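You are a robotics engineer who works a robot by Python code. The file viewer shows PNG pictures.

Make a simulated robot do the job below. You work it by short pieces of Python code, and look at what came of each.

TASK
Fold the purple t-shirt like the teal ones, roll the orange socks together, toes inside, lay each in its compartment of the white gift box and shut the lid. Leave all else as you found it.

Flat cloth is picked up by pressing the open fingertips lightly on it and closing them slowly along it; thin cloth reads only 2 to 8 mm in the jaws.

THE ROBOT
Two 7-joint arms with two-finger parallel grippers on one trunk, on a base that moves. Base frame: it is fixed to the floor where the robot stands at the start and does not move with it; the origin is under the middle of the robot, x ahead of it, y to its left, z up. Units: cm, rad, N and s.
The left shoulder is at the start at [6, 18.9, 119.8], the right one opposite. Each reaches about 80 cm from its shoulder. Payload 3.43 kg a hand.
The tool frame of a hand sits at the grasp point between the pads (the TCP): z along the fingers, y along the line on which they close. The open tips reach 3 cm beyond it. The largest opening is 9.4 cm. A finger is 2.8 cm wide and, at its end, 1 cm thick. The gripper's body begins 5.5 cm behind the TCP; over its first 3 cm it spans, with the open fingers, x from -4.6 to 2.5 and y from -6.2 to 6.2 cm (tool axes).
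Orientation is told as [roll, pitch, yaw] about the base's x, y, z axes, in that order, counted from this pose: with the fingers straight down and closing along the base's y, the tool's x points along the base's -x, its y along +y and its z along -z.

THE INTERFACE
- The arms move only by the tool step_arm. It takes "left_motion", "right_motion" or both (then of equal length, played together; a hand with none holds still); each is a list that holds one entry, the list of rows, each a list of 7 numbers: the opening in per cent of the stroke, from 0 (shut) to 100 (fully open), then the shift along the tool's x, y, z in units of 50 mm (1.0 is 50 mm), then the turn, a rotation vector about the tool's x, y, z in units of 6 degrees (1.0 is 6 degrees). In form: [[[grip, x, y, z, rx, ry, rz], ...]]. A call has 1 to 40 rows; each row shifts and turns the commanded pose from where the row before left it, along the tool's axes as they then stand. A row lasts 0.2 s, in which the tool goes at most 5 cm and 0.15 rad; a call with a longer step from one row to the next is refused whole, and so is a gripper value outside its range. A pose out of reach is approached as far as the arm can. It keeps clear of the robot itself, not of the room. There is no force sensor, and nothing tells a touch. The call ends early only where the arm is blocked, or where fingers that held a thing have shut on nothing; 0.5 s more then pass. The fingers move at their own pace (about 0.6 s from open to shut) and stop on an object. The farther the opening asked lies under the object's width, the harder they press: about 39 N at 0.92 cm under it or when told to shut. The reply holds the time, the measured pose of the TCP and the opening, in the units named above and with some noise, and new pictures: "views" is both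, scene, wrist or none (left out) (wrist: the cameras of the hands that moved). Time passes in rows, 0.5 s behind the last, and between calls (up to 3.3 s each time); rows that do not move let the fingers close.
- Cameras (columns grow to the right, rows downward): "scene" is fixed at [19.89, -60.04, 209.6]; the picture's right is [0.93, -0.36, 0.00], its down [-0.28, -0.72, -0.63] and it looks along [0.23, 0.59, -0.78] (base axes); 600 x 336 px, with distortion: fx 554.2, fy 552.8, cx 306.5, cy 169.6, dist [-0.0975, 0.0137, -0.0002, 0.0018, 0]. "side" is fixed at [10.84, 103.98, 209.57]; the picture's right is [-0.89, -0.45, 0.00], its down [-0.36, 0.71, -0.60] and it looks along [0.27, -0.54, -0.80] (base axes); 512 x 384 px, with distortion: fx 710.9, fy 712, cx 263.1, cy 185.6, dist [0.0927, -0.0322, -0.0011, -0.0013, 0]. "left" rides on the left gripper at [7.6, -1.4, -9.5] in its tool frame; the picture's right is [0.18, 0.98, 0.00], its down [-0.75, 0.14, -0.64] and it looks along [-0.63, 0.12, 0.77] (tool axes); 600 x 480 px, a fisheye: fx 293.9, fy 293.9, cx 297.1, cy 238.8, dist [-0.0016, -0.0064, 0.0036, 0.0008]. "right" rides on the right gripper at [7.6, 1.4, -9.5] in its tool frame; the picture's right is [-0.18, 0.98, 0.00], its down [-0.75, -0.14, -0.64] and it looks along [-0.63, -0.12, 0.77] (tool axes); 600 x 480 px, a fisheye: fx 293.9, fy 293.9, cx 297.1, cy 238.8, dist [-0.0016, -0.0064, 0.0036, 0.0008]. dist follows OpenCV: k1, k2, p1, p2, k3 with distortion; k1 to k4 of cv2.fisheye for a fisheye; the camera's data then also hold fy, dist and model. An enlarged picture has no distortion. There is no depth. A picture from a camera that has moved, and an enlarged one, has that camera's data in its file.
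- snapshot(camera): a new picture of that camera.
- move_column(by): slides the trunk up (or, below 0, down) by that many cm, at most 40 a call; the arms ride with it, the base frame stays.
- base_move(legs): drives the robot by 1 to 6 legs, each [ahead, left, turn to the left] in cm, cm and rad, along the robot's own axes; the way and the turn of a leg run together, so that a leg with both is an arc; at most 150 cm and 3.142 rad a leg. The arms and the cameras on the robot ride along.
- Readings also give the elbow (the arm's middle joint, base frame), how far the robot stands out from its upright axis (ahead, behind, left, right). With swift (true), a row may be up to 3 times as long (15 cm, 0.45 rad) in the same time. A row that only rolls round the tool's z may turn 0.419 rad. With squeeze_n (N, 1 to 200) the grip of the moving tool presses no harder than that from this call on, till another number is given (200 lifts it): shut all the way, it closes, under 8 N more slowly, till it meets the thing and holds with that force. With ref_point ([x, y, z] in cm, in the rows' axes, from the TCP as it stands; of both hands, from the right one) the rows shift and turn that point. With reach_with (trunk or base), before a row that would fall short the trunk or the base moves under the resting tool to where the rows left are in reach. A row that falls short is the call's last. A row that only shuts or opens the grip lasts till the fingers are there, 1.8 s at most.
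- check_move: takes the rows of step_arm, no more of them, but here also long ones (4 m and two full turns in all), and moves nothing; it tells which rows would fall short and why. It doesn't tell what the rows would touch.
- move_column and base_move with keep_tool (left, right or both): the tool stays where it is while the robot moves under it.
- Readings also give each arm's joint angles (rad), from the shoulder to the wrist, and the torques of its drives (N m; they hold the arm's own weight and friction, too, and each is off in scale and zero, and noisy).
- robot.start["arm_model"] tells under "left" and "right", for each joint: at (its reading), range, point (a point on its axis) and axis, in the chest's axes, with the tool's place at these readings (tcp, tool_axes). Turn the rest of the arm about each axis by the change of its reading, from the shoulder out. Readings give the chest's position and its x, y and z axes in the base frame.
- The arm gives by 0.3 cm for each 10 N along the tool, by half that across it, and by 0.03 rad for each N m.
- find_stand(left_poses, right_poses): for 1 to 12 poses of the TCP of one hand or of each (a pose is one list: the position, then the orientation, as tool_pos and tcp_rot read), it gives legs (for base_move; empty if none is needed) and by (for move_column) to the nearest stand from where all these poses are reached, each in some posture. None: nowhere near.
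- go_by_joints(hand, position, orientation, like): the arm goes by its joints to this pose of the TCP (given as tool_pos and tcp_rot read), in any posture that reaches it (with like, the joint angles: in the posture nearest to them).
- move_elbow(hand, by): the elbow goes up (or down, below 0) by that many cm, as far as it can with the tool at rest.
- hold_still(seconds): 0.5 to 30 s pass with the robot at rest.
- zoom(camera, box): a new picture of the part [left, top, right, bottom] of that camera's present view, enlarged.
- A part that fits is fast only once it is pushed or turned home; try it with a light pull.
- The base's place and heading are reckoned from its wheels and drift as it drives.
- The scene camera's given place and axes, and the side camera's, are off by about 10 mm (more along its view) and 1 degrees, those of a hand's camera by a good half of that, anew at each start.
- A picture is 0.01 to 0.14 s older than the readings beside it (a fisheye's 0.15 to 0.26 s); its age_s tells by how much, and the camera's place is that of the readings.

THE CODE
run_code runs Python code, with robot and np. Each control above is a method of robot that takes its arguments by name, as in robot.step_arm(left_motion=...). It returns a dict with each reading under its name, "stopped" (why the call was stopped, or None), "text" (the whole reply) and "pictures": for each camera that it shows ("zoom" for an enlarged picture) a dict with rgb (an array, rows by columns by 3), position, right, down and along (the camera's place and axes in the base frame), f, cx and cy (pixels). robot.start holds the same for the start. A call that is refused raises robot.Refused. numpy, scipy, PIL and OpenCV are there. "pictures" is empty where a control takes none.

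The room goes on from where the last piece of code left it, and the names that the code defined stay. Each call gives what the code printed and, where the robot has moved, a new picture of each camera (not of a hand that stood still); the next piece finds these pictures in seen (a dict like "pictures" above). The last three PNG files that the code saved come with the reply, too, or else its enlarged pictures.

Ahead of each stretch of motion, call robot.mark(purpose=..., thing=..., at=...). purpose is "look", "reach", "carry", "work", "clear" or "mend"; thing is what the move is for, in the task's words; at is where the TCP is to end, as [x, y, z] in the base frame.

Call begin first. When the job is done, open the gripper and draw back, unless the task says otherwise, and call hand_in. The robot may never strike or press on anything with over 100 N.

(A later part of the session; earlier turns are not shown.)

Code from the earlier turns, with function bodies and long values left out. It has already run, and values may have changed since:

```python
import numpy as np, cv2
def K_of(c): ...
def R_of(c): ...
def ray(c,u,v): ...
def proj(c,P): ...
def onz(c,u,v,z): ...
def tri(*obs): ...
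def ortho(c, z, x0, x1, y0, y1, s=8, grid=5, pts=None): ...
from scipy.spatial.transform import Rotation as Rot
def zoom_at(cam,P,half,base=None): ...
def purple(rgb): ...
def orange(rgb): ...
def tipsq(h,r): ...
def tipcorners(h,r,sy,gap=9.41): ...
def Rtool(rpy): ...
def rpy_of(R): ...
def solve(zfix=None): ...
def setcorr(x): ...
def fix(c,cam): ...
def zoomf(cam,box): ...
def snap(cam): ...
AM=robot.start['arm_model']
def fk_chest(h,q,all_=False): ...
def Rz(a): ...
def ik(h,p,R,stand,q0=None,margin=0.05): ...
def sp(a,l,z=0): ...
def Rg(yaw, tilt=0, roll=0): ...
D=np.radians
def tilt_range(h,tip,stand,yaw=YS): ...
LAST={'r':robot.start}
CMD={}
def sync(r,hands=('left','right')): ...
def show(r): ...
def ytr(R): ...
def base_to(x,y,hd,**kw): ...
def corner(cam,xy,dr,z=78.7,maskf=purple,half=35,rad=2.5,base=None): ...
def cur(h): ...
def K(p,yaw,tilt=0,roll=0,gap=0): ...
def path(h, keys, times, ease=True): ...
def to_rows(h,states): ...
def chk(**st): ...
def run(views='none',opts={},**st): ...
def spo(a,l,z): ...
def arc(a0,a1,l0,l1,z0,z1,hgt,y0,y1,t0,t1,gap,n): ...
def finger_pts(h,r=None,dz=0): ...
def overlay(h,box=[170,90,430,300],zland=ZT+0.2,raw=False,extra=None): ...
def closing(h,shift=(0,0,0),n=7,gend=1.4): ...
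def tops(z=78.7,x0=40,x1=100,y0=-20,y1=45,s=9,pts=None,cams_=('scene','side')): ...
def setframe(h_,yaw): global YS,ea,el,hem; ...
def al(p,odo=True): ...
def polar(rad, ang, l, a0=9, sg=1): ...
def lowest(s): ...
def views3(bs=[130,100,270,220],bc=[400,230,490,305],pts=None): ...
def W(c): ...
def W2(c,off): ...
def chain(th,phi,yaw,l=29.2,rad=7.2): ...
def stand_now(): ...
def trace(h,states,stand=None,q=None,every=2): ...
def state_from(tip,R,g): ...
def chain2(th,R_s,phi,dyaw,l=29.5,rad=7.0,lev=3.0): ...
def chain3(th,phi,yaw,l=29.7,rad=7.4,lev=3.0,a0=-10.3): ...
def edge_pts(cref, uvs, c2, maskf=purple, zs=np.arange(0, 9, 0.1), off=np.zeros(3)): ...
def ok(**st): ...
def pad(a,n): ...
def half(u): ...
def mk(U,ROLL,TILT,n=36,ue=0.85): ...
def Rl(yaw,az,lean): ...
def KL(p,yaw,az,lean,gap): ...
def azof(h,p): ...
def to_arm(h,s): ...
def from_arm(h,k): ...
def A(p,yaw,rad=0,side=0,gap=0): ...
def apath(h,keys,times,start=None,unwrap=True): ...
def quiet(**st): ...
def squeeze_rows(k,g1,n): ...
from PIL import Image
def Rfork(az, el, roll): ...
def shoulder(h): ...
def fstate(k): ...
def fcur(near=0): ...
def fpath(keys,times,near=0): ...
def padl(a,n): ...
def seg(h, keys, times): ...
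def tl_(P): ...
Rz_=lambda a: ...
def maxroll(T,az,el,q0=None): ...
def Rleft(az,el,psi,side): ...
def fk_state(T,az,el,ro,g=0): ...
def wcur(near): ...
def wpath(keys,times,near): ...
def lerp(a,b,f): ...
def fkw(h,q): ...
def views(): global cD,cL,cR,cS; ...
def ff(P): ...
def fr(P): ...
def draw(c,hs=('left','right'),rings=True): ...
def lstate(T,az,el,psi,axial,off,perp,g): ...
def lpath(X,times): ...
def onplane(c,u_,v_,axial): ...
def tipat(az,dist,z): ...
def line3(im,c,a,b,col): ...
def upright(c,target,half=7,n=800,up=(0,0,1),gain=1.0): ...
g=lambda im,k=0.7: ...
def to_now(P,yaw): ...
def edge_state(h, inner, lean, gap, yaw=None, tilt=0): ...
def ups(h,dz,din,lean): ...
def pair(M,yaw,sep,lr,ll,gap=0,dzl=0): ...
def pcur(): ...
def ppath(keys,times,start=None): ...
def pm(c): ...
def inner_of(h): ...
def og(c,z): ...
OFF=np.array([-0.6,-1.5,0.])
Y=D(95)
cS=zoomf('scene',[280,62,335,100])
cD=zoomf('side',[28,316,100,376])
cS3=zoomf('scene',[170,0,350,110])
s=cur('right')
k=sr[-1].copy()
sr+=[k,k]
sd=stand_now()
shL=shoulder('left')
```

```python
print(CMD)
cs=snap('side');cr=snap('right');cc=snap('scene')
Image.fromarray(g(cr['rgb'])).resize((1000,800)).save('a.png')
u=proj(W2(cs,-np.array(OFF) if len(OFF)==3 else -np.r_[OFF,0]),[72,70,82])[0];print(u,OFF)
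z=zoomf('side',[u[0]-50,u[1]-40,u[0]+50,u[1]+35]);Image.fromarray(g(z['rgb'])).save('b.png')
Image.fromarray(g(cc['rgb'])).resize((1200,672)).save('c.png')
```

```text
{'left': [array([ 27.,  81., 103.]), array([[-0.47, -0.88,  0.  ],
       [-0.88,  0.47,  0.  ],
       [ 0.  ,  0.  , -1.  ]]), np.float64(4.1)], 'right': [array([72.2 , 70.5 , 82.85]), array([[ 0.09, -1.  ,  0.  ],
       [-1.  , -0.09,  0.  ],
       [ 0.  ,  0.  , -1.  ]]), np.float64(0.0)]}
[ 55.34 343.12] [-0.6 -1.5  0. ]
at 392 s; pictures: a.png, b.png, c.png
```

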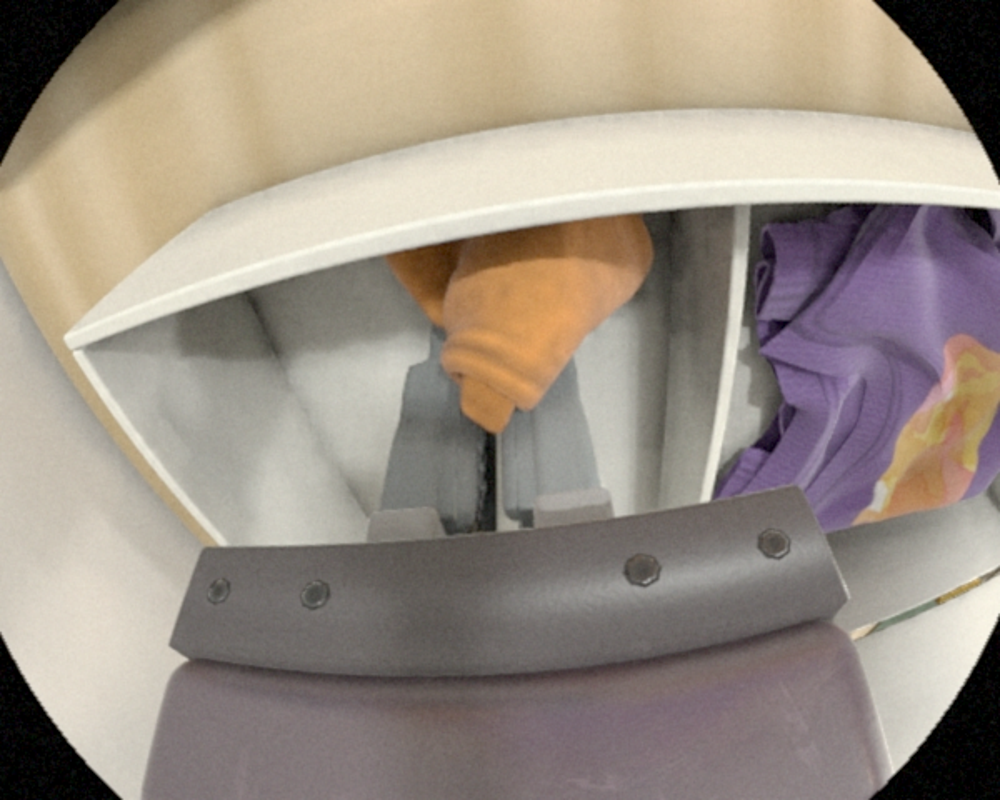

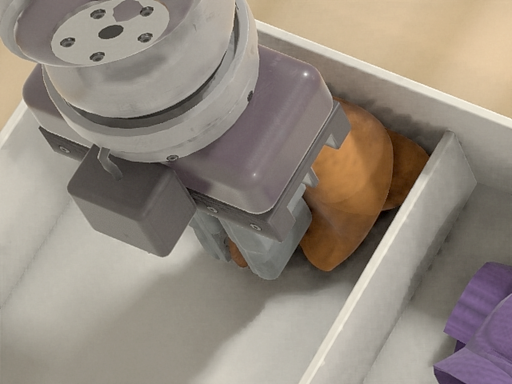

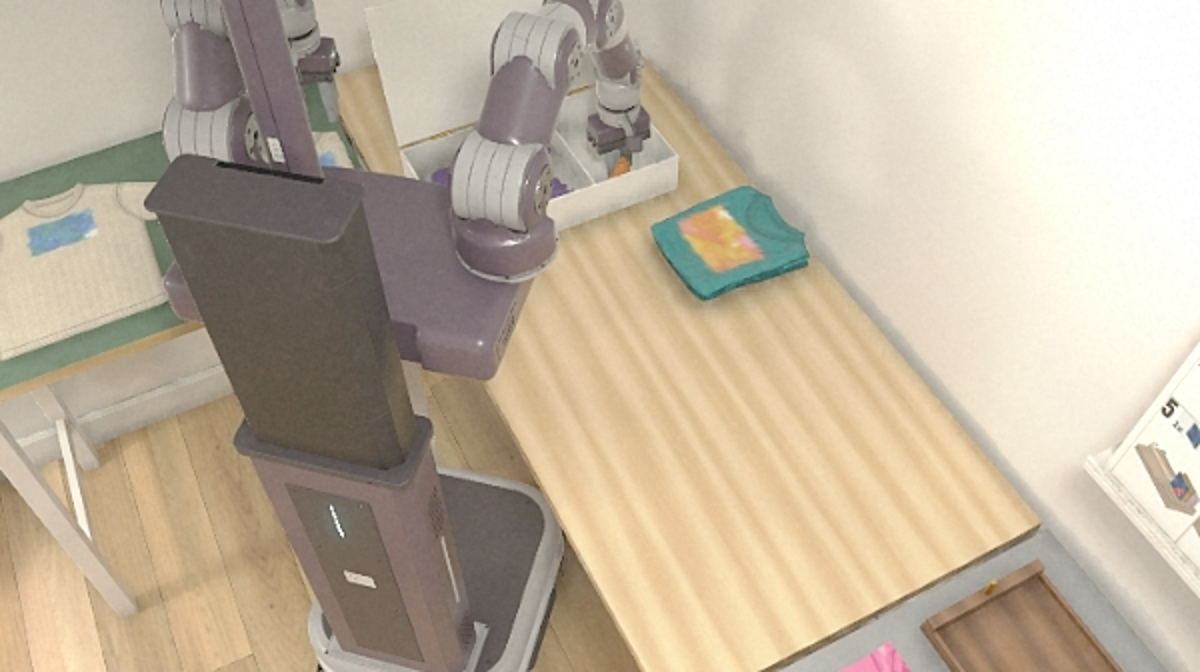

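```python
s=cur('right');print(s)
k1=[72.4,72.0,83,D(95),0,0,0]
k2=[71.5,72.5,92,D(85),0,0,0]
k3=[66,72,98,D(45),0,0,0]
k4=[62,71.5,99,D(16),0,0,0]
P=path('right',[k1,k2,k3,k4],[4,9,16,22])
print(quiet(right=P))
trace('right',P,every=3)
robot.mark(purpose='mend',thing='orange socks',at=[62,71.5,102])
r=run(right=P[:9])
cr=snap('right');Image.fromarray(g(cr['rgb'])).resize((1000,800)).save('a.png')
cs=snap('side');u=proj(W2(cs,-OFF),[72,70,92])[0]
z=zoomf('side',[max(0,u[0]-50),u[1]-45,max(0,u[0]-50)+100,min(383,u[1]+30)]);Image.fromarray(g(z['rgb'])).save('b.png')
cc=snap('scene');u=proj(W2(cc,-OFF),[72,70,93])[0]
z=zoomf('scene',[u[0]-50,u[1]-28,u[0]+50,u[1]+28]);Image.fromarray(g(z['rgb'])).save('c.png')
```

```text
[72.2  70.5  79.85  1.66 -0.    0.    0.  ]
every row is in reach
1 [ 0.05  1.03  0.59  0.93 -0.    0.59 -0.77] 0.0
4 [ 0.03  0.98  0.57  0.94 -0.    0.66 -0.76] 0.0
7 [ 0.02  0.84  0.57  1.02 -0.    0.72 -0.67] 0.0
10 [ 0.01  0.71  0.56  1.09 -0.    0.78 -0.49] 0.0
13 [-0.03  0.59  0.58  1.18 -0.    0.79 -0.15] 0.0
16 [-0.08  0.49  0.61  1.26 -0.    0.78  0.23] 0.0
19 [-0.12  0.42  0.63  1.33 -0.    0.76  0.59] 0.0
22 [-0.15  0.39  0.65  1.37 -0.    0.74  0.81] 0.0
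t 394.7 stopped None base [23.49, 40.22, 0.932]
  left tip [26.65 80.98 99.7 ] ytr [62.11  0.69 -0.92] gap 4.1 err [-0.41 -0.03 -0.3 ] q [ 0.1   0.53 -0.21  2.51  0.05  0.3   0.  ] tq [-0.53 -9.21 -5.41 -3.57 -0.08 -0.06  0.1 ]
  right tip [71.43 72.52 92.06] ytr [84.91 -0.   -0.29] gap 0.91 err [-0.08  0.02  0.06] q [ 0.01  0.73  0.56  1.09 -0.01  0.75 -0.56] tq [  0.13 -12.43 -13.4   -3.78   0.18   0.26   0.02]
at 396 s; pictures: scene, right, side, a.png, b.png, c.png
```

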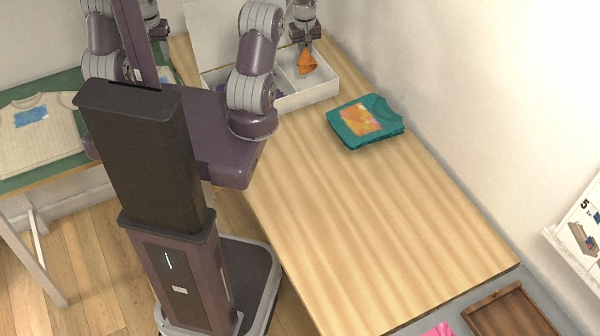

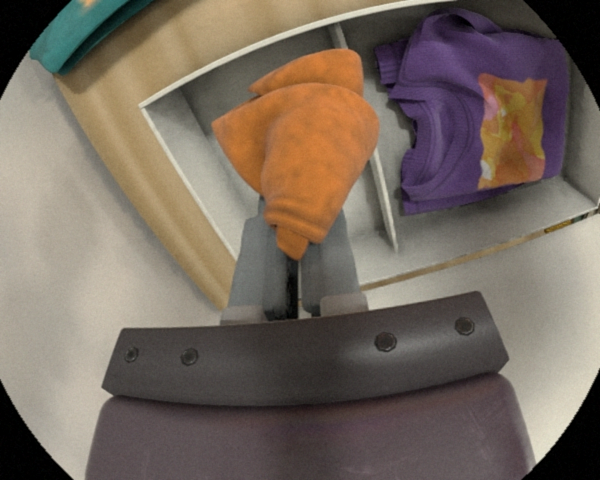

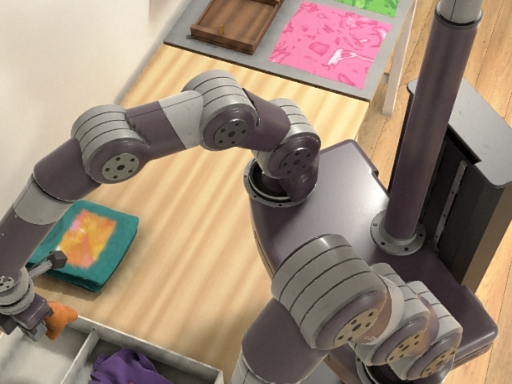

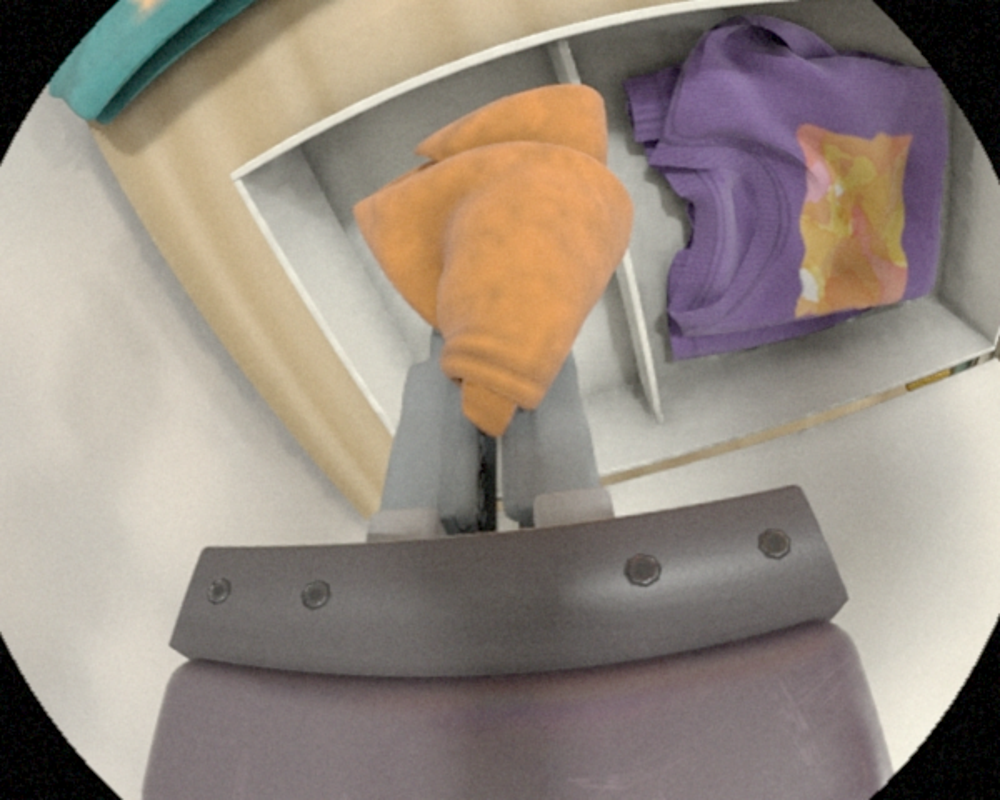

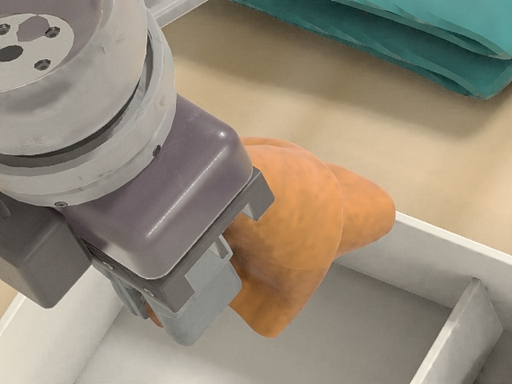

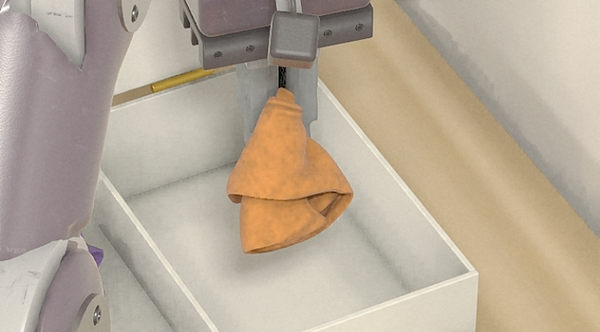

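```python
cc=snap('scene');u=proj(W2(cc,-OFF),[71,67,92])[0];print(u)
z=zoomf('scene',[u[0]-28,u[1]-16,u[0]+28,u[1]+16]);Image.fromarray(g(z['rgb'],0.9)).resize((1200,672),Image.BICUBIC).save('a.png')
zc=z
cs=snap('side');u=proj(W2(cs,-OFF),[71,68,92])[0]
z=zoomf('side',[u[0]-36,u[1]-27,u[0]+36,u[1]+27]);Image.fromarray(g(z['rgb'],0.9)).resize((1024,768),Image.BICUBIC).save('b.png')
zs=z
z=zoomf('right',[190,30,410,270]);Image.fromarray(g(z['rgb'],0.9)).resize((1000,800),Image.BICUBIC).save('c.png')
zr=z
```

```text
[310.34  69.41]
at 396 s; pictures: a.png, b.png, c.png
```

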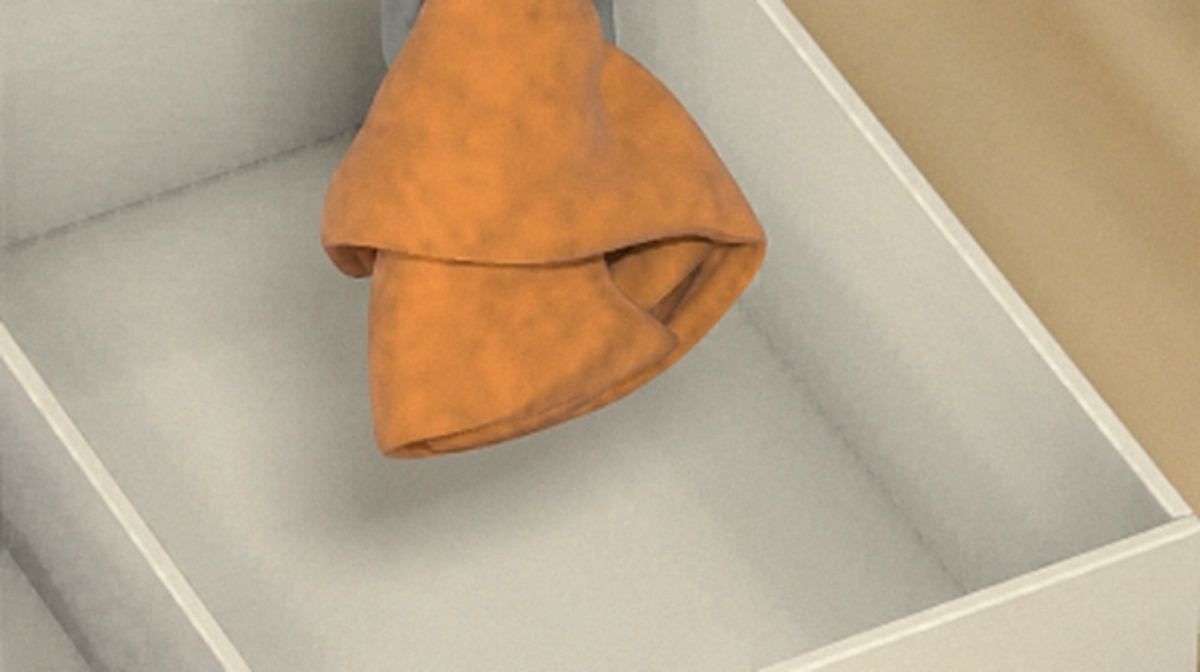

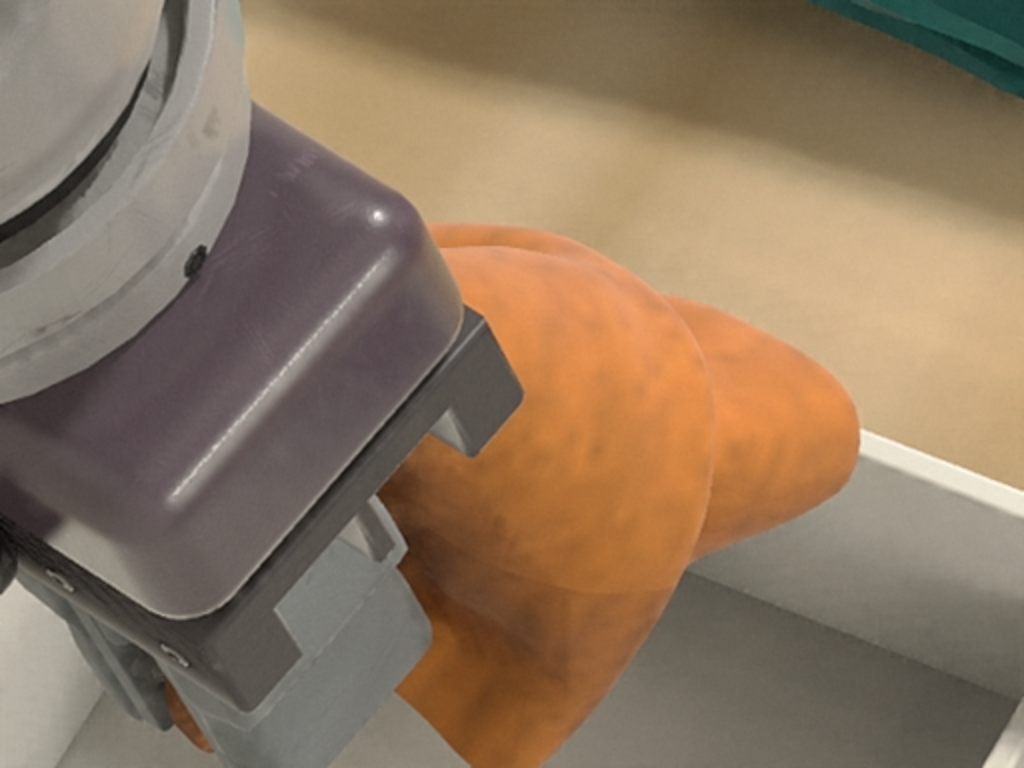

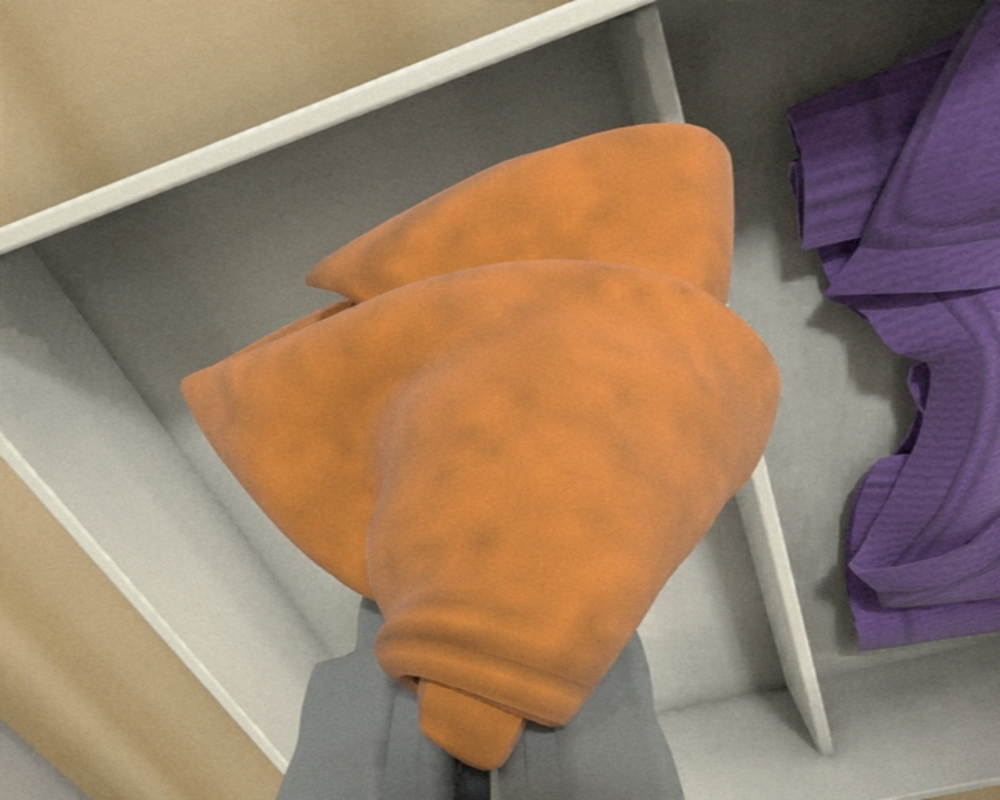

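```python
print(zc['rgb'].shape,zs['rgb'].shape,zr['rgb'].shape)
def sc(c,u,v,W,H): 
    h,w=c['rgb'].shape[:2];return (u+.5)*w/W-.5,(v+.5)*h/H-.5
Zc=W2(zc,-OFF);Zs=W2(zs,-OFF)
for n,a,b in [('toe corner',(675,340),(306,280)),('outer right corner',(765,243),(182,385)),('inner left',(390,455),(715,132)),('outer top mid',(470,265),(600,262))]:
    print(n,tri((Zc,*sc(zc,*a,1200,672)),(zr,*sc(zr,*b,1000,800))))
print('inner left side',tri((Zc,*sc(zc,390,455,1200,672)),(Zs,*sc(zs,858,440,1024,768))))
print(cur('right'))
```

```text
(332, 600, 3) (384, 512, 3) (600, 600, 3)
toe corner (array([72.02, 66.79, 91.96]), [0.009189539324647892, 0.009189539324631794])
outer right corner (array([73.84, 67.58, 92.69]), [0.034096307171029364, 0.03409630717098611])
inner left (array([67.12, 66.43, 91.51]), [0.04212367214454802, 0.04212367214457622])
outer top mid (array([68.75, 67.08, 94.26]), [0.04691930589079751, 0.04691930589081779])
inner left side (array([67.05, 66.44, 91.52]), [0.0264536059618009, 0.026453605961797865])
[71.5  72.5  92.    1.48 -0.    0.    0.  ]
at 396 s; pictures: none, as the robot has not moved
```

```python
sd=stand_now();print(sd)
AZ=D(16)
def root_at(tip,yaw):
    R=Rg(yaw);return np.array(tip)+6.05*R[:,0]+1.43*R[:,1]+[0,0,-0.3]
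tipR=[62,71.5,101];rc=root_at(tipR,AZ);print(rc)
Rf=Rfork(AZ,0,D(12));pf=rc-Rf[:,2]*(3+5.5)
q1,e=ik('left',pf,Rf,sd,np.array([-0.65,0.45,1.35,1.4,0,-1.6,2.9]),0.02);print(pf,q1,e)
print(np.array(AM['left']['range']))
q0=np.array(LAST['r']['left_joint angles'])
for f in np.linspace(0,1,9):
    p,R,pts=fkw('left',lerp(q0,q1,f))
    print(round(f,2),'tcp',p,'z',R[:,2],'cam',p+R@[7.6,-1.4,-9.5],'elbow',pts[3],'wrist',pts[5])
```

```text
(23.57, 40.81, np.float64(0.9327951625442854), 120.09)
[ 55.79  71.21 100.7 ]
[ 47.62  68.86 100.7 ] [-0.54  0.35  1.47  1.55 -0.11 -1.8   2.91] 2.285470549173284e-05
[[-2.25  2.25]
 [-0.31  2.71]
 [-0.45  1.66]
 [ 0.03  2.57]
 [-2.86  2.86]
 [-2.01  0.96]
 [-3.    3.  ]]
0.0 tcp [ 26.64  80.79 102.93] z [ 0.02  0.01 -1.  ] cam [ 24.13  73.35 112.32] elbow [ 20.19  70.44 147.99] wrist [ 26.21  80.63 123.42]
0.12 tcp [ 30.86  83.31 101.02] z [ 0.12  0.17 -0.98] cam [ 29.48  74.08 108.95] elbow [ 22.54  71.52 146.39] wrist [ 28.37  79.79 121.07]
0.25 tcp [35.36 84.69 99.55] z [ 0.25  0.3  -0.92] cam [ 34.93  74.56 106.41] elbow [ 24.87  72.   144.34] wrist [ 30.22  78.44 118.39]
0.38 tcp [39.78 84.78 98.54] z [ 0.4   0.4  -0.83] cam [ 39.87  74.43 105.09] elbow [ 27.03  71.88 141.93] wrist [ 31.61  76.58 115.46]
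0.5 tcp [43.72 83.54 98.02] z [ 0.55  0.45 -0.7 ] cam [ 43.61  73.49 105.02] elbow [ 28.84  71.16 139.24] wrist [ 32.41  74.28 112.39]
0.62 tcp [46.8  81.06 97.98] z [ 0.7   0.46 -0.55] cam [ 45.51  71.8  105.9 ] elbow [ 30.19  69.92 136.39] wrist [ 32.5   71.66 109.27]
0.75 tcp [48.65 77.56 98.43] z [ 0.82  0.43 -0.38] cam [ 45.18  69.69 107.16] elbow [ 30.95  68.26 133.46] wrist [ 31.8   68.83 106.21]
0.88 tcp [48.98 73.36 99.35] z [ 0.91  0.36 -0.19] cam [ 42.7   67.63 108.17] elbow [ 31.05  66.3  130.57] wrist [ 30.28  65.95 103.32]
1.0 tcp [ 47.62  68.86 100.7 ] z [ 0.96  0.28 -0.  ] cam [ 38.55  66.04 108.43] elbow [ 30.45  64.19 127.84] wrist [ 27.92  63.2  100.7 ]
at 396 s; pictures: none, as the robot has not moved
```

```python
def ss(f): return f*f*(3-2*f)
N=30
shl=np.array([11.97,56.65])
pc0,Rc0,g0=CMD['left'];pq0,Rq0,_=fkw('left',q0)
dp0=pc0-pq0;dR0=Rot.from_matrix(Rq0.T@Rc0).as_rotvec()
PL=[]
for i in range(1,N+1):
    t=i/N;f=0.35*t+0.65*ss(t) if t<0.5 else ss(t)*0.8+0.2*t
    f=0.25*t+0.75*ss(t)
    q=lerp(q0,q1,f);q[0]-=0.22*np.sin(np.pi*f)
    p,R,_=fkw('left',q);rad=p[:2]-shl;rad/=np.linalg.norm(rad)
    p=p+np.r_[-3.0*np.sin(np.pi*f)*rad,2.5*np.sin(np.pi*f)]+dp0*(1-f);R=R@Rot.from_rotvec(dR0*(1-f)).as_matrix()
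    PL.append((p,R,float(lerp(g0,2.5,f))))
for p,R,_ in PL[2::3]: print(p+3*R[:,2],R[:,2],'cam',p+R@[7.6,-1.4,-9.5])
PR=path('right',[[69.5,72.3,97,D(65),0,0,0],[65,71.8,100.5,D(33),0,0,0],tipR+[AZ,0,0,0]],[8,19,N])
print(quiet(left=PL,right=PR))
trace('left',PL,every=3)
rows=np.array(to_rows('left',PL)[0]);print(np.linalg.norm(rows[:,4:],axis=1).max()*D(6))
```

```text
[29.14 81.33 99.62] [ 0.04  0.06 -1.  ] cam [ 26.85  73.09 111.57]
[33.11 81.37 99.08] [ 0.12  0.15 -0.98] cam [ 30.73  71.88 110.05]
[38.34 80.42 98.63] [ 0.26  0.24 -0.93] cam [ 35.63  69.88 108.5 ]
[43.77 78.3  98.39] [ 0.45  0.3  -0.84] cam [ 40.47  67.31 107.58]
[48.25 75.6  98.41] [ 0.63  0.31 -0.71] cam [ 44.02  64.96 107.63]
[51.09 73.24 98.67] [ 0.79  0.3  -0.54] cam [ 45.45  63.71 108.33]
[52.23 71.65 99.12] [ 0.89  0.29 -0.36] cam [ 44.7   63.79 109.  ]
[52.05 70.69 99.71] [ 0.94  0.28 -0.2 ] cam [ 42.53  64.64 109.13]
[ 51.22  70.07 100.3 ] [ 0.96  0.28 -0.07] cam [ 40.12  65.53 108.8 ]
[ 50.5   69.69 100.7 ] [ 0.96  0.28 -0.  ] cam [ 38.55  66.04 108.43]
left hand would fall short: row 13, 16, 22, 23, 24, 25, 26, 27 (row 13: joint 2, 5 at its end (1 is at the shoulder); short by 1.0 cm and 0.052 rad; another posture of the arm reaches the last pose; with reach_with the robot looks for a place from which the rows are in reach)
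1 [ 0.07  0.54 -0.22  2.49 -0.    0.32  0.09] 0.0
4 [-0.    0.55 -0.21  2.5  -0.02  0.2   0.28] 0.0
7 [-0.12  0.38  0.16  2.33 -0.26  0.03  0.76] 0.0
10 [-0.25  0.43  0.16  2.37  0.   -0.25  0.81] 0.0
13 [-0.37  0.48  0.23  2.37 -0.03 -0.58  1.2 ] 0.0
16 [-0.46  0.55  0.33  2.35 -0.05 -0.95  1.59] 0.0
19 [-0.51  0.65  0.44  2.3  -0.07 -1.31  1.96] 0.0
22 [-0.54  0.75  0.54  2.22 -0.09 -1.63  2.31] 0.0
25 [-0.54  0.84  0.62  2.15 -0.11 -1.88  2.59] 0.0
28 [-0.54  0.8   0.81  2.01 -0.12 -2.01  2.8 ] 0.0
0.13794359644859688
at 396 s; pictures: scene, side
```

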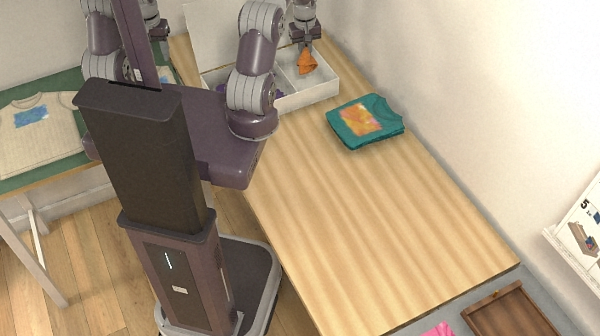

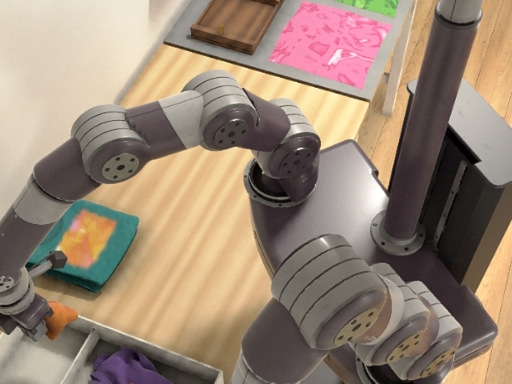

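```python
def mk(dj1,pull,lift,N=30,qend=None):
    qe=q1 if qend is None else qend
    out=[]
    for i in range(1,N+1):
        t=i/N;f=0.25*t+0.75*ss(t)
        q=lerp(q0,qe,f);q[0]-=dj1*np.sin(np.pi*f)
        p,R,_=fkw('left',q);rad=p[:2]-shl;rad/=np.linalg.norm(rad)
        p=p+np.r_[-pull*np.sin(np.pi*f)*rad,lift*np.sin(np.pi*f)]+dp0*(1-f);R=R@Rot.from_rotvec(dR0*(1-f)).as_matrix()
        out.append((p,R,float(lerp(g0,2.5,f))))
    return out
for a in [(0.22,0,0),(0.22,0,3),(0.22,-3,3),(0.1,0,0),(0.0,0,0),(0.22,0,6)]:
    print(a,quiet(left=mk(*a)))
```

```text
(0.22, 0, 0) left hand would fall short: row 14, 19, 23, 24, 25, 26, 27, 28 (row 14: joint 2, 5 at its end (1 is at the shoulder); short by 1.6 cm and 0.105 rad; another posture of the arm reaches the last pose; with reach_with the robot looks for a place from which the rows are in reach)
(0.22, 0, 3) left hand would fall short: row 14, 17, 23, 24, 25, 26, 27, 28, 29 (row 14: joint 2, 5 at its end (1 is at the shoulder); short by 1.0 cm and 0.07 rad; another posture of the arm reaches the last pose; with reach_with the robot looks for a place from which the rows are in reach)
(0.22, -3, 3) left hand would fall short: row 15, 17, 21, 23, 24, 25, 26, 27, 28, 29 (row 15: joint 2, 3, 5 at its end (1 is at the shoulder); short by 0.5 cm and 0.035 rad; another posture of the arm reaches the last pose; with reach_with the robot looks for a place from which the rows are in reach)
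(0.1, 0, 0) left hand would fall short: row 14, 16, 22, 23, 24, 25, 26, 27, 28, 29 (row 14: joint 2, 5 at its end (1 is at the shoulder); short by 0.9 cm and 0.07 rad; another posture of the arm reaches the last pose; with reach_with the robot looks for a place from which the rows are in reach)
(0.0, 0, 0) left hand would fall short: row 14, 16, 22, 23, 24, 25, 26, 27, 28, 29 (row 14: joint 2, 5 at its end (1 is at the shoulder); short by 0.9 cm and 0.07 rad; another posture of the arm reaches the last pose; with reach_with the robot looks for a place from which the rows are in reach)
(0.22, 0, 6) left hand would fall short: row 15, 18, 23, 24, 25, 26, 27, 28, 29, 30 (row 15: joint 2, 5 at its end (1 is at the shoulder); short by 1.0 cm and 0.07 rad; another posture of the arm reaches the last pose; with reach_with the robot looks for a place from which the rows are in reach)
at 396 s; pictures: scene, side
```

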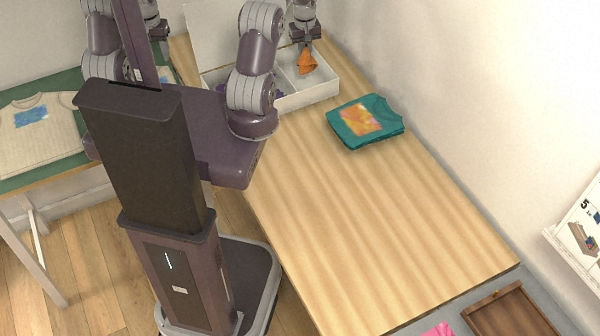

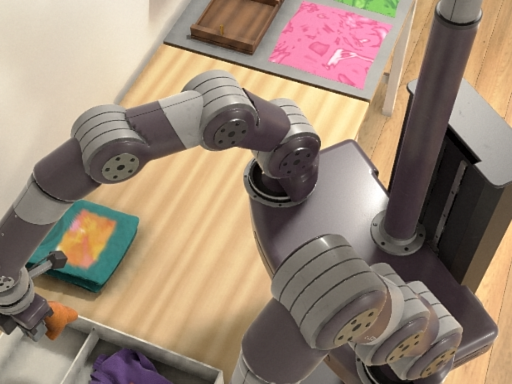

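```python
AZ=D(17)
tipR=[67,72.3,101];rc=root_at(tipR,AZ);print(rc)
Rf=Rfork(AZ,0,D(12));pf=rc-Rf[:,2]*(3+6)
q1,e=ik('left',pf,Rf,sd,np.array([-0.65,0.45,1.35,1.4,0,-1.6,2.9]),0.02);print(pf,q1,e)
N=14
PL=path('left',[[37.5,73,100.5,D(95),0,0,2.5]],[N])
PR=path('right',[[70,72.4,97.5,D(58),0,0,0],tipR+[AZ,0,0,0]],[6,N])
print(quiet(left=PL,right=PR))
qm=trace('left',PL,every=7)
for f in np.linspace(0,1,9):
    p,R,pts=fkw('left',lerp(qm,q1,f))
    print(round(f,2),'tip',p+3*R[:,2],'cam',p+R@[7.6,-1.4,-9.5],'elbow',pts[3],'wrist',pts[5])
```

```text
[ 60.8  71.9 100.7]
[ 52.19  69.27 100.7 ] [-0.62  0.4   1.39  1.45 -0.01 -1.67  2.93] 5.82800884022995e-06
every row is in reach
1 [ 0.08  0.54 -0.22  2.49  0.    0.34  0.08] 0.0
8 [-0.19  0.54 -0.23  2.48  0.    0.36  0.69] 0.0
0.0 tip [ 37.5  73.  100.5] cam [ 39.56  65.55 113.  ] elbow [ 26.04  65.6  147.62] wrist [ 37.5   72.99 124.  ]
0.12 tip [42.5  74.88 98.57] cam [ 43.9   66.71 110.71] elbow [ 28.17  66.24 146.04] wrist [ 38.58  72.49 121.62]
0.25 tip [47.15 76.13 97.2 ] cam [ 47.64  67.66 109.2 ] elbow [ 30.04  66.58 144.04] wrist [ 39.3   71.73 118.91]
0.38 tip [51.19 76.71 96.42] cam [ 50.42  68.27 108.42] elbow [ 31.56  66.6  141.69] wrist [ 39.57  70.74 115.95]
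0.5 tip [54.38 76.58 96.22] cam [ 51.91  68.46 108.22] elbow [ 32.66  66.33 139.08] wrist [ 39.33  69.52 112.84]
0.62 tip [56.51 75.78 96.6 ] cam [ 51.92  68.26 108.36] elbow [ 33.27  65.79 136.31] wrist [ 38.54  68.11 109.65]
0.75 tip [57.42 74.36 97.51] cam [ 50.38  67.75 108.59] elbow [ 33.37  65.02 133.46] wrist [ 37.16  66.56 106.5 ]
0.88 tip [56.96 72.44 98.9 ] cam [ 47.39  67.05 108.66] elbow [ 32.92  64.07 130.65] wrist [ 35.17  64.92 103.49]
1.0 tip [ 55.06  70.14 100.7 ] cam [ 43.17  66.29 108.43] elbow [ 31.93  63.   127.96] wrist [ 32.59  63.26 100.7 ]
at 396 s; pictures: scene, side
```

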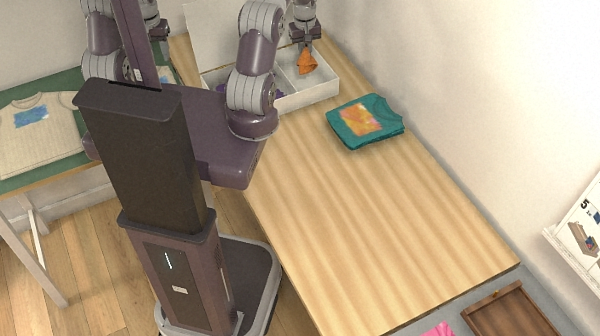

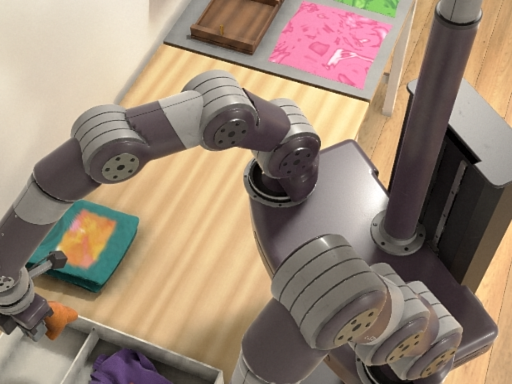

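```python
robot.mark(purpose='mend',thing='orange socks',at=[float(v) for v in pf])
r=run(left=PL)
r=robot.go_by_joints(hand='left',position=[float(v) for v in pf],orientation=[float(v) for v in rpy_of(Rf)],like=[float(v) for v in q1])
CMD['left']=[pf.copy(),Rf.copy(),2.5]
show(r);print(np.degrees(Rot.from_matrix(Rf.T@Rtool(r['left_tcp_rot'])).as_rotvec()))
```

```text
t 399.1 stopped None base [23.49, 40.22, 0.932]
  left tip [ 37.18  72.97 100.39] ytr [95.11 -0.   -0.8 ] gap 2.5 err [-0.36 -0.03 -0.11] q [-0.36  0.53 -0.23  2.45  0.02  0.38  1.07] tq [-0.17 -8.62 -5.26 -4.55 -0.01 -0.06  0.08]
  right tip [71.47 72.45 92.04] ytr [84.91  0.11 -0.29] gap 0.91 err [-0.05 -0.05  0.04] q [ 0.01  0.72  0.56  1.09 -0.01  0.76 -0.56] tq [  0.57 -12.33 -13.25  -3.7    0.35   0.02   0.  ]
t 402.9 stopped None base [23.49, 40.22, 0.932]
  left tip [ 55.04  70.18 100.62] ytr [107.49 -77.98 -89.5 ] gap 2.5 err [-0.02  0.03 -0.07] q [-0.63  1.1   0.27  2.23 -0.01 -2.03  2.93] tq [ -0.65 -11.94  -5.51  -1.17  -0.09  -1.18   0.1 ]
  right tip [71.5  72.43 92.01] ytr [84.91  0.11 -0.29] gap 0.9 err [-0.02 -0.07  0.01] q [ 0.01  0.72  0.56  1.09 -0.01  0.76 -0.56] tq [  0.41 -12.84 -13.33  -3.63   0.29   0.17   0.01]
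[-0.03 -0.1   0.02]
at 403 s; pictures: scene, left, side
```

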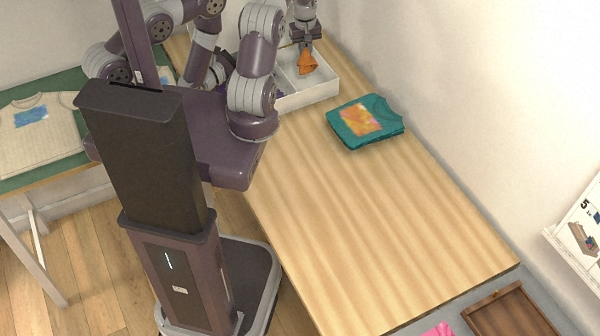

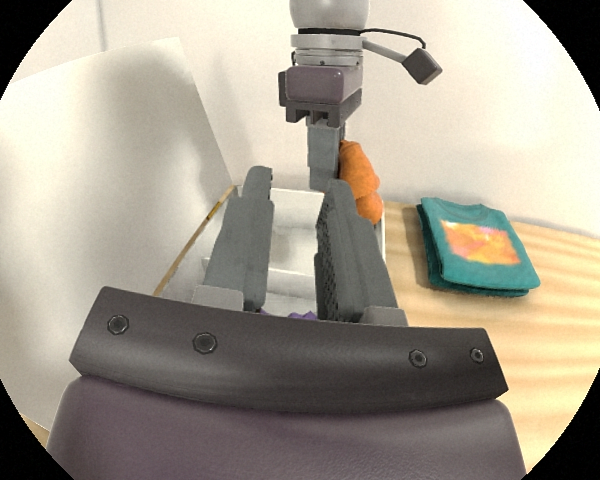

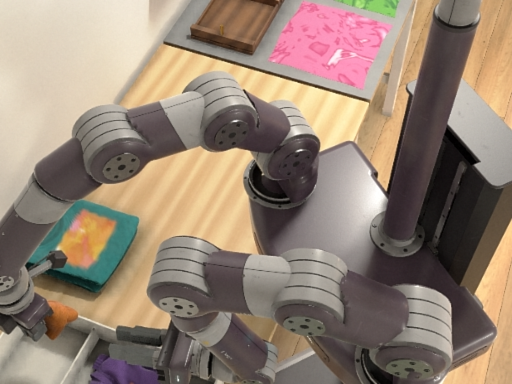

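```python
N=14
PR=path('right',[[70.3,72.4,97.5,D(56),0,0,0],tipR+[AZ,0,0,0]],[6,N])
print(quiet(right=PR))
robot.mark(purpose='mend',thing='orange socks',at=[67,72.3,104])
r=run(right=PR)
zl=zoomf('left',[200,60,400,220]);Image.fromarray(g(zl['rgb'],1.2)).resize((1000,800),Image.BICUBIC).save('a.png')
zr=zoomf('right',[190,30,410,250]);Image.fromarray(g(zr['rgb'],0.9)).resize((900,900),Image.BICUBIC).save('b.png')
cs=snap('side');u=proj(W2(cs,-OFF),[62,72,101])[0];print(u)
zs=zoomf('side',[u[0]-44,min(u[1]-33,383-66),u[0]+44,min(u[1]+33,383)]);Image.fromarray(g(zs['rgb'],0.9)).resize((1024,768),Image.BICUBIC).save('c.png')
```

```text
every row is in reach
t 406.0 stopped None base [23.49, 40.22, 0.932]
  left tip [ 55.03  70.18 100.62] ytr [107.49 -77.98 -89.5 ] gap 2.5 err [-0.03  0.03 -0.07] q [-0.63  1.1   0.27  2.23 -0.01 -2.03  2.93] tq [ -0.66 -12.07  -5.53  -1.17  -0.11  -1.14   0.11]
  right tip [ 66.96  72.26 100.97] ytr [16.9 -0.   0. ] gap 0.88 err [-0.04 -0.04 -0.03] q [-0.06  0.46  0.55  1.26 -0.    0.87  0.7 ] tq [  1.36 -11.75 -13.13  -3.67   0.47   0.06   0.03]
[ 70.47 330.41]
at 408 s; pictures: scene, right, side, a.png, b.png, c.png
```

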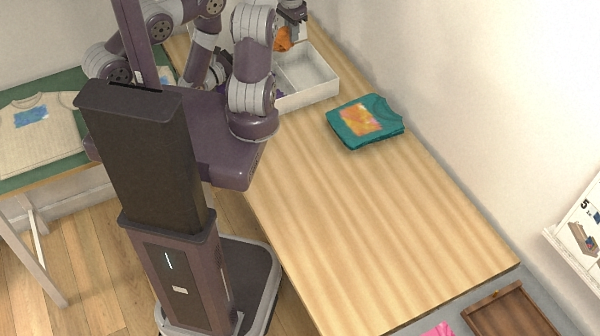

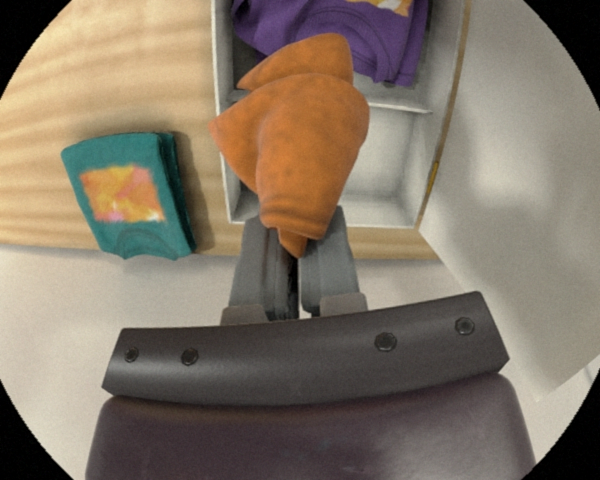

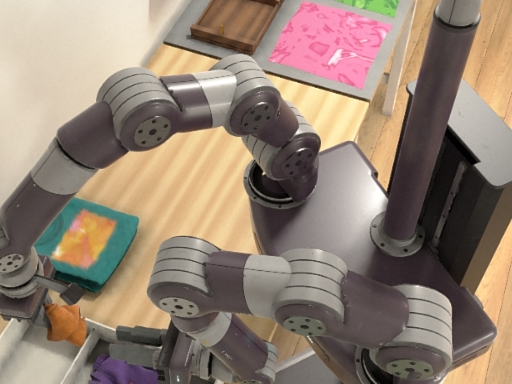

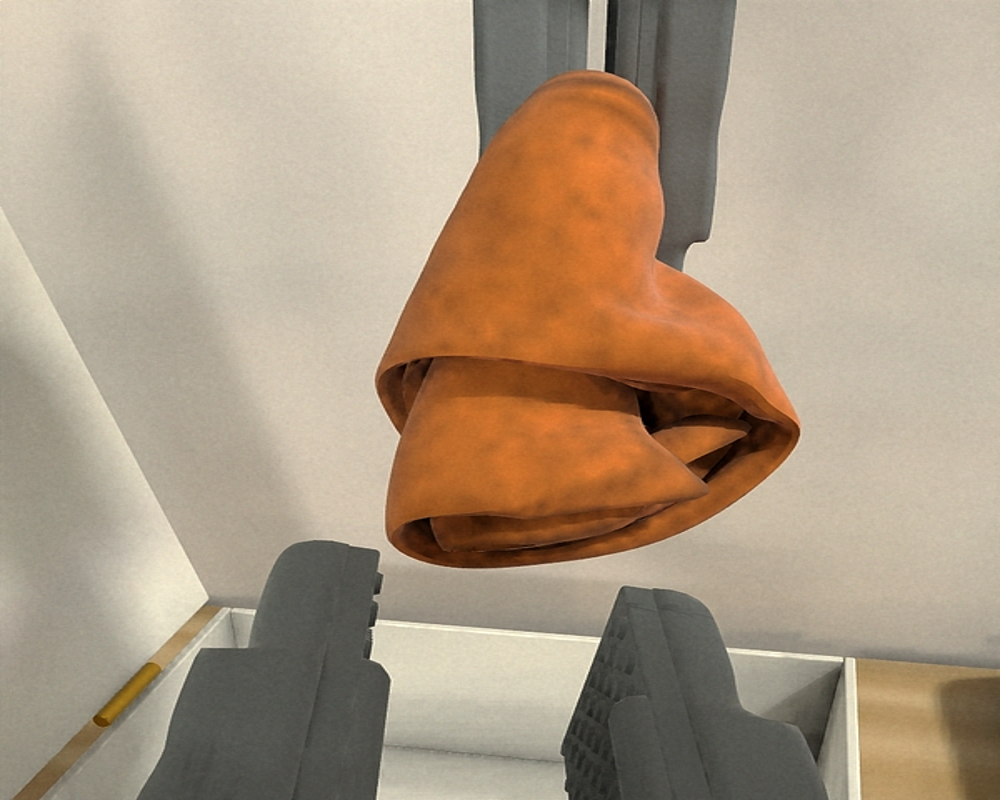

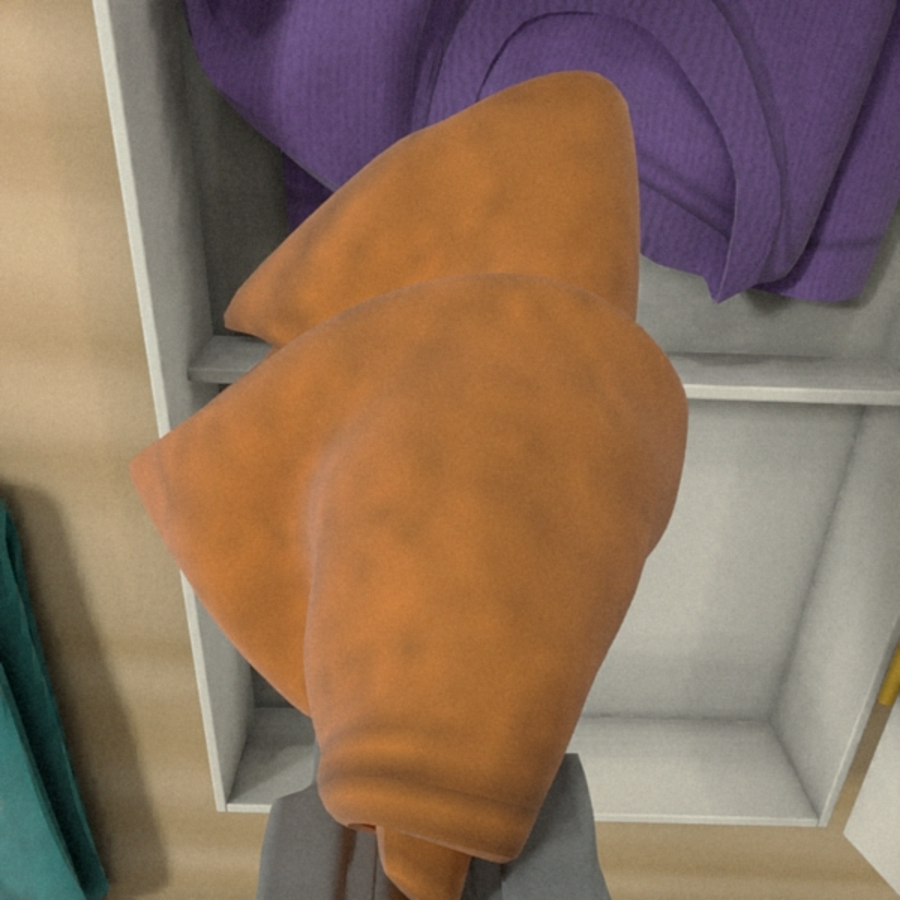

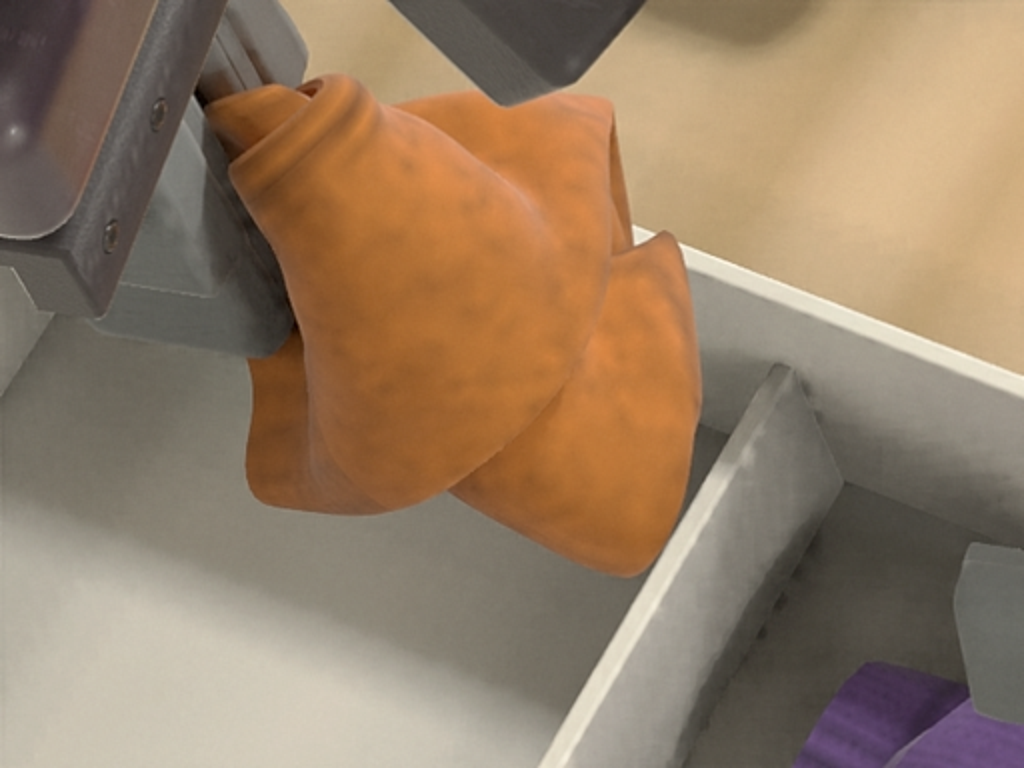

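```python
Zs=W2(zs,-OFF)
O=np.array([66.96,72.26,100.97]);ea=-np.array([np.cos(AZ),np.sin(AZ),0]);eu=np.array([np.sin(AZ),-np.cos(AZ),0]);ez=np.array([0,0,1.])
B=np.stack([ea,eu,ez])
def auz(P): return (np.atleast_2d(P)-O)@B.T
def xyz(a,u,z): return O+np.array([a,u,z])@B
L=lambda u,v:(zl,*sc(zl,u,v,1000,800))
Rr=lambda u,v:(zr,*sc(zr,u,v,900,900))
S=lambda u,v:(Zs,*sc(zs,u,v,1024,768))
for n,obs in [('toe corner',[L(708,490),Rr(226,322),S(665,233)]),('outer right',[L(800,432),Rr(132,467),S(610,100)]),('fold',[L(397,540),Rr(605,78),S(635,572)]),('heel top',[L(590,72),Rr(400,800),S(340,80)])]:
    for sel in ([0,1],[1,2],[0,2]):
        P,e=tri(*[obs[i] for i in sel]);print(n,sel,auz(P)[0],np.round(e,2))
zl2=zoomf('left',[268,120,368,184]);Image.fromarray(g(zl2['rgb'],0.7)).resize((1200,768),Image.BICUBIC).save('a.png')
cc=snap('scene');u=proj(W2(cc,-OFF),[63,72,101])[0];print(u)
zc=zoomf('scene',[u[0]-28,u[1]-16,u[0]+28,u[1]+16]);Image.fromarray(g(zc['rgb'],0.8)).resize((1200,672),Image.BICUBIC).save('b.png')
print(auz(zl['position']),auz(zr['position']),auz(CMD['left'][0]+3*Rf[:,2]))
```

```text
toe corner [0, 1] [ 5.96  1.89 -0.55] [0.29 0.29]
toe corner [1, 2] [ 6.01  1.56 -0.25] [0.04 0.04]
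toe corner [0, 2] [ 5.87  1.99 -0.63] [0.22 0.22]
outer right [0, 1] [4.68 3.49 0.04] [0.27 0.27]
outer right [1, 2] [4.76 3.15 0.32] [0.06 0.06]
outer right [0, 2] [4.67 3.56 0.04] [0.21 0.21]
fold [0, 1] [ 7.39 -2.88 -0.71] [0.33 0.33]
fold [1, 2] [ 7.29 -3.26 -0.55] [0.13 0.13]
fold [0, 2] [ 6.86 -2.82 -1.15] [0.26 0.26]
heel top [0, 1] [2.85 0.1  5.78] [0.24 0.24]
heel top [1, 2] [ 3.74 -0.32  7.16] [0.11 0.11]
heel top [0, 2] [3.11 0.35 5.84] [0.02 0.02]
[280.6   43.97]
[[24.01 -1.23  7.22]] [[ 7.69 -1.38 12.58]] [[12.   -1.46 -0.27]]
at 408 s; pictures: a.png, b.png
```

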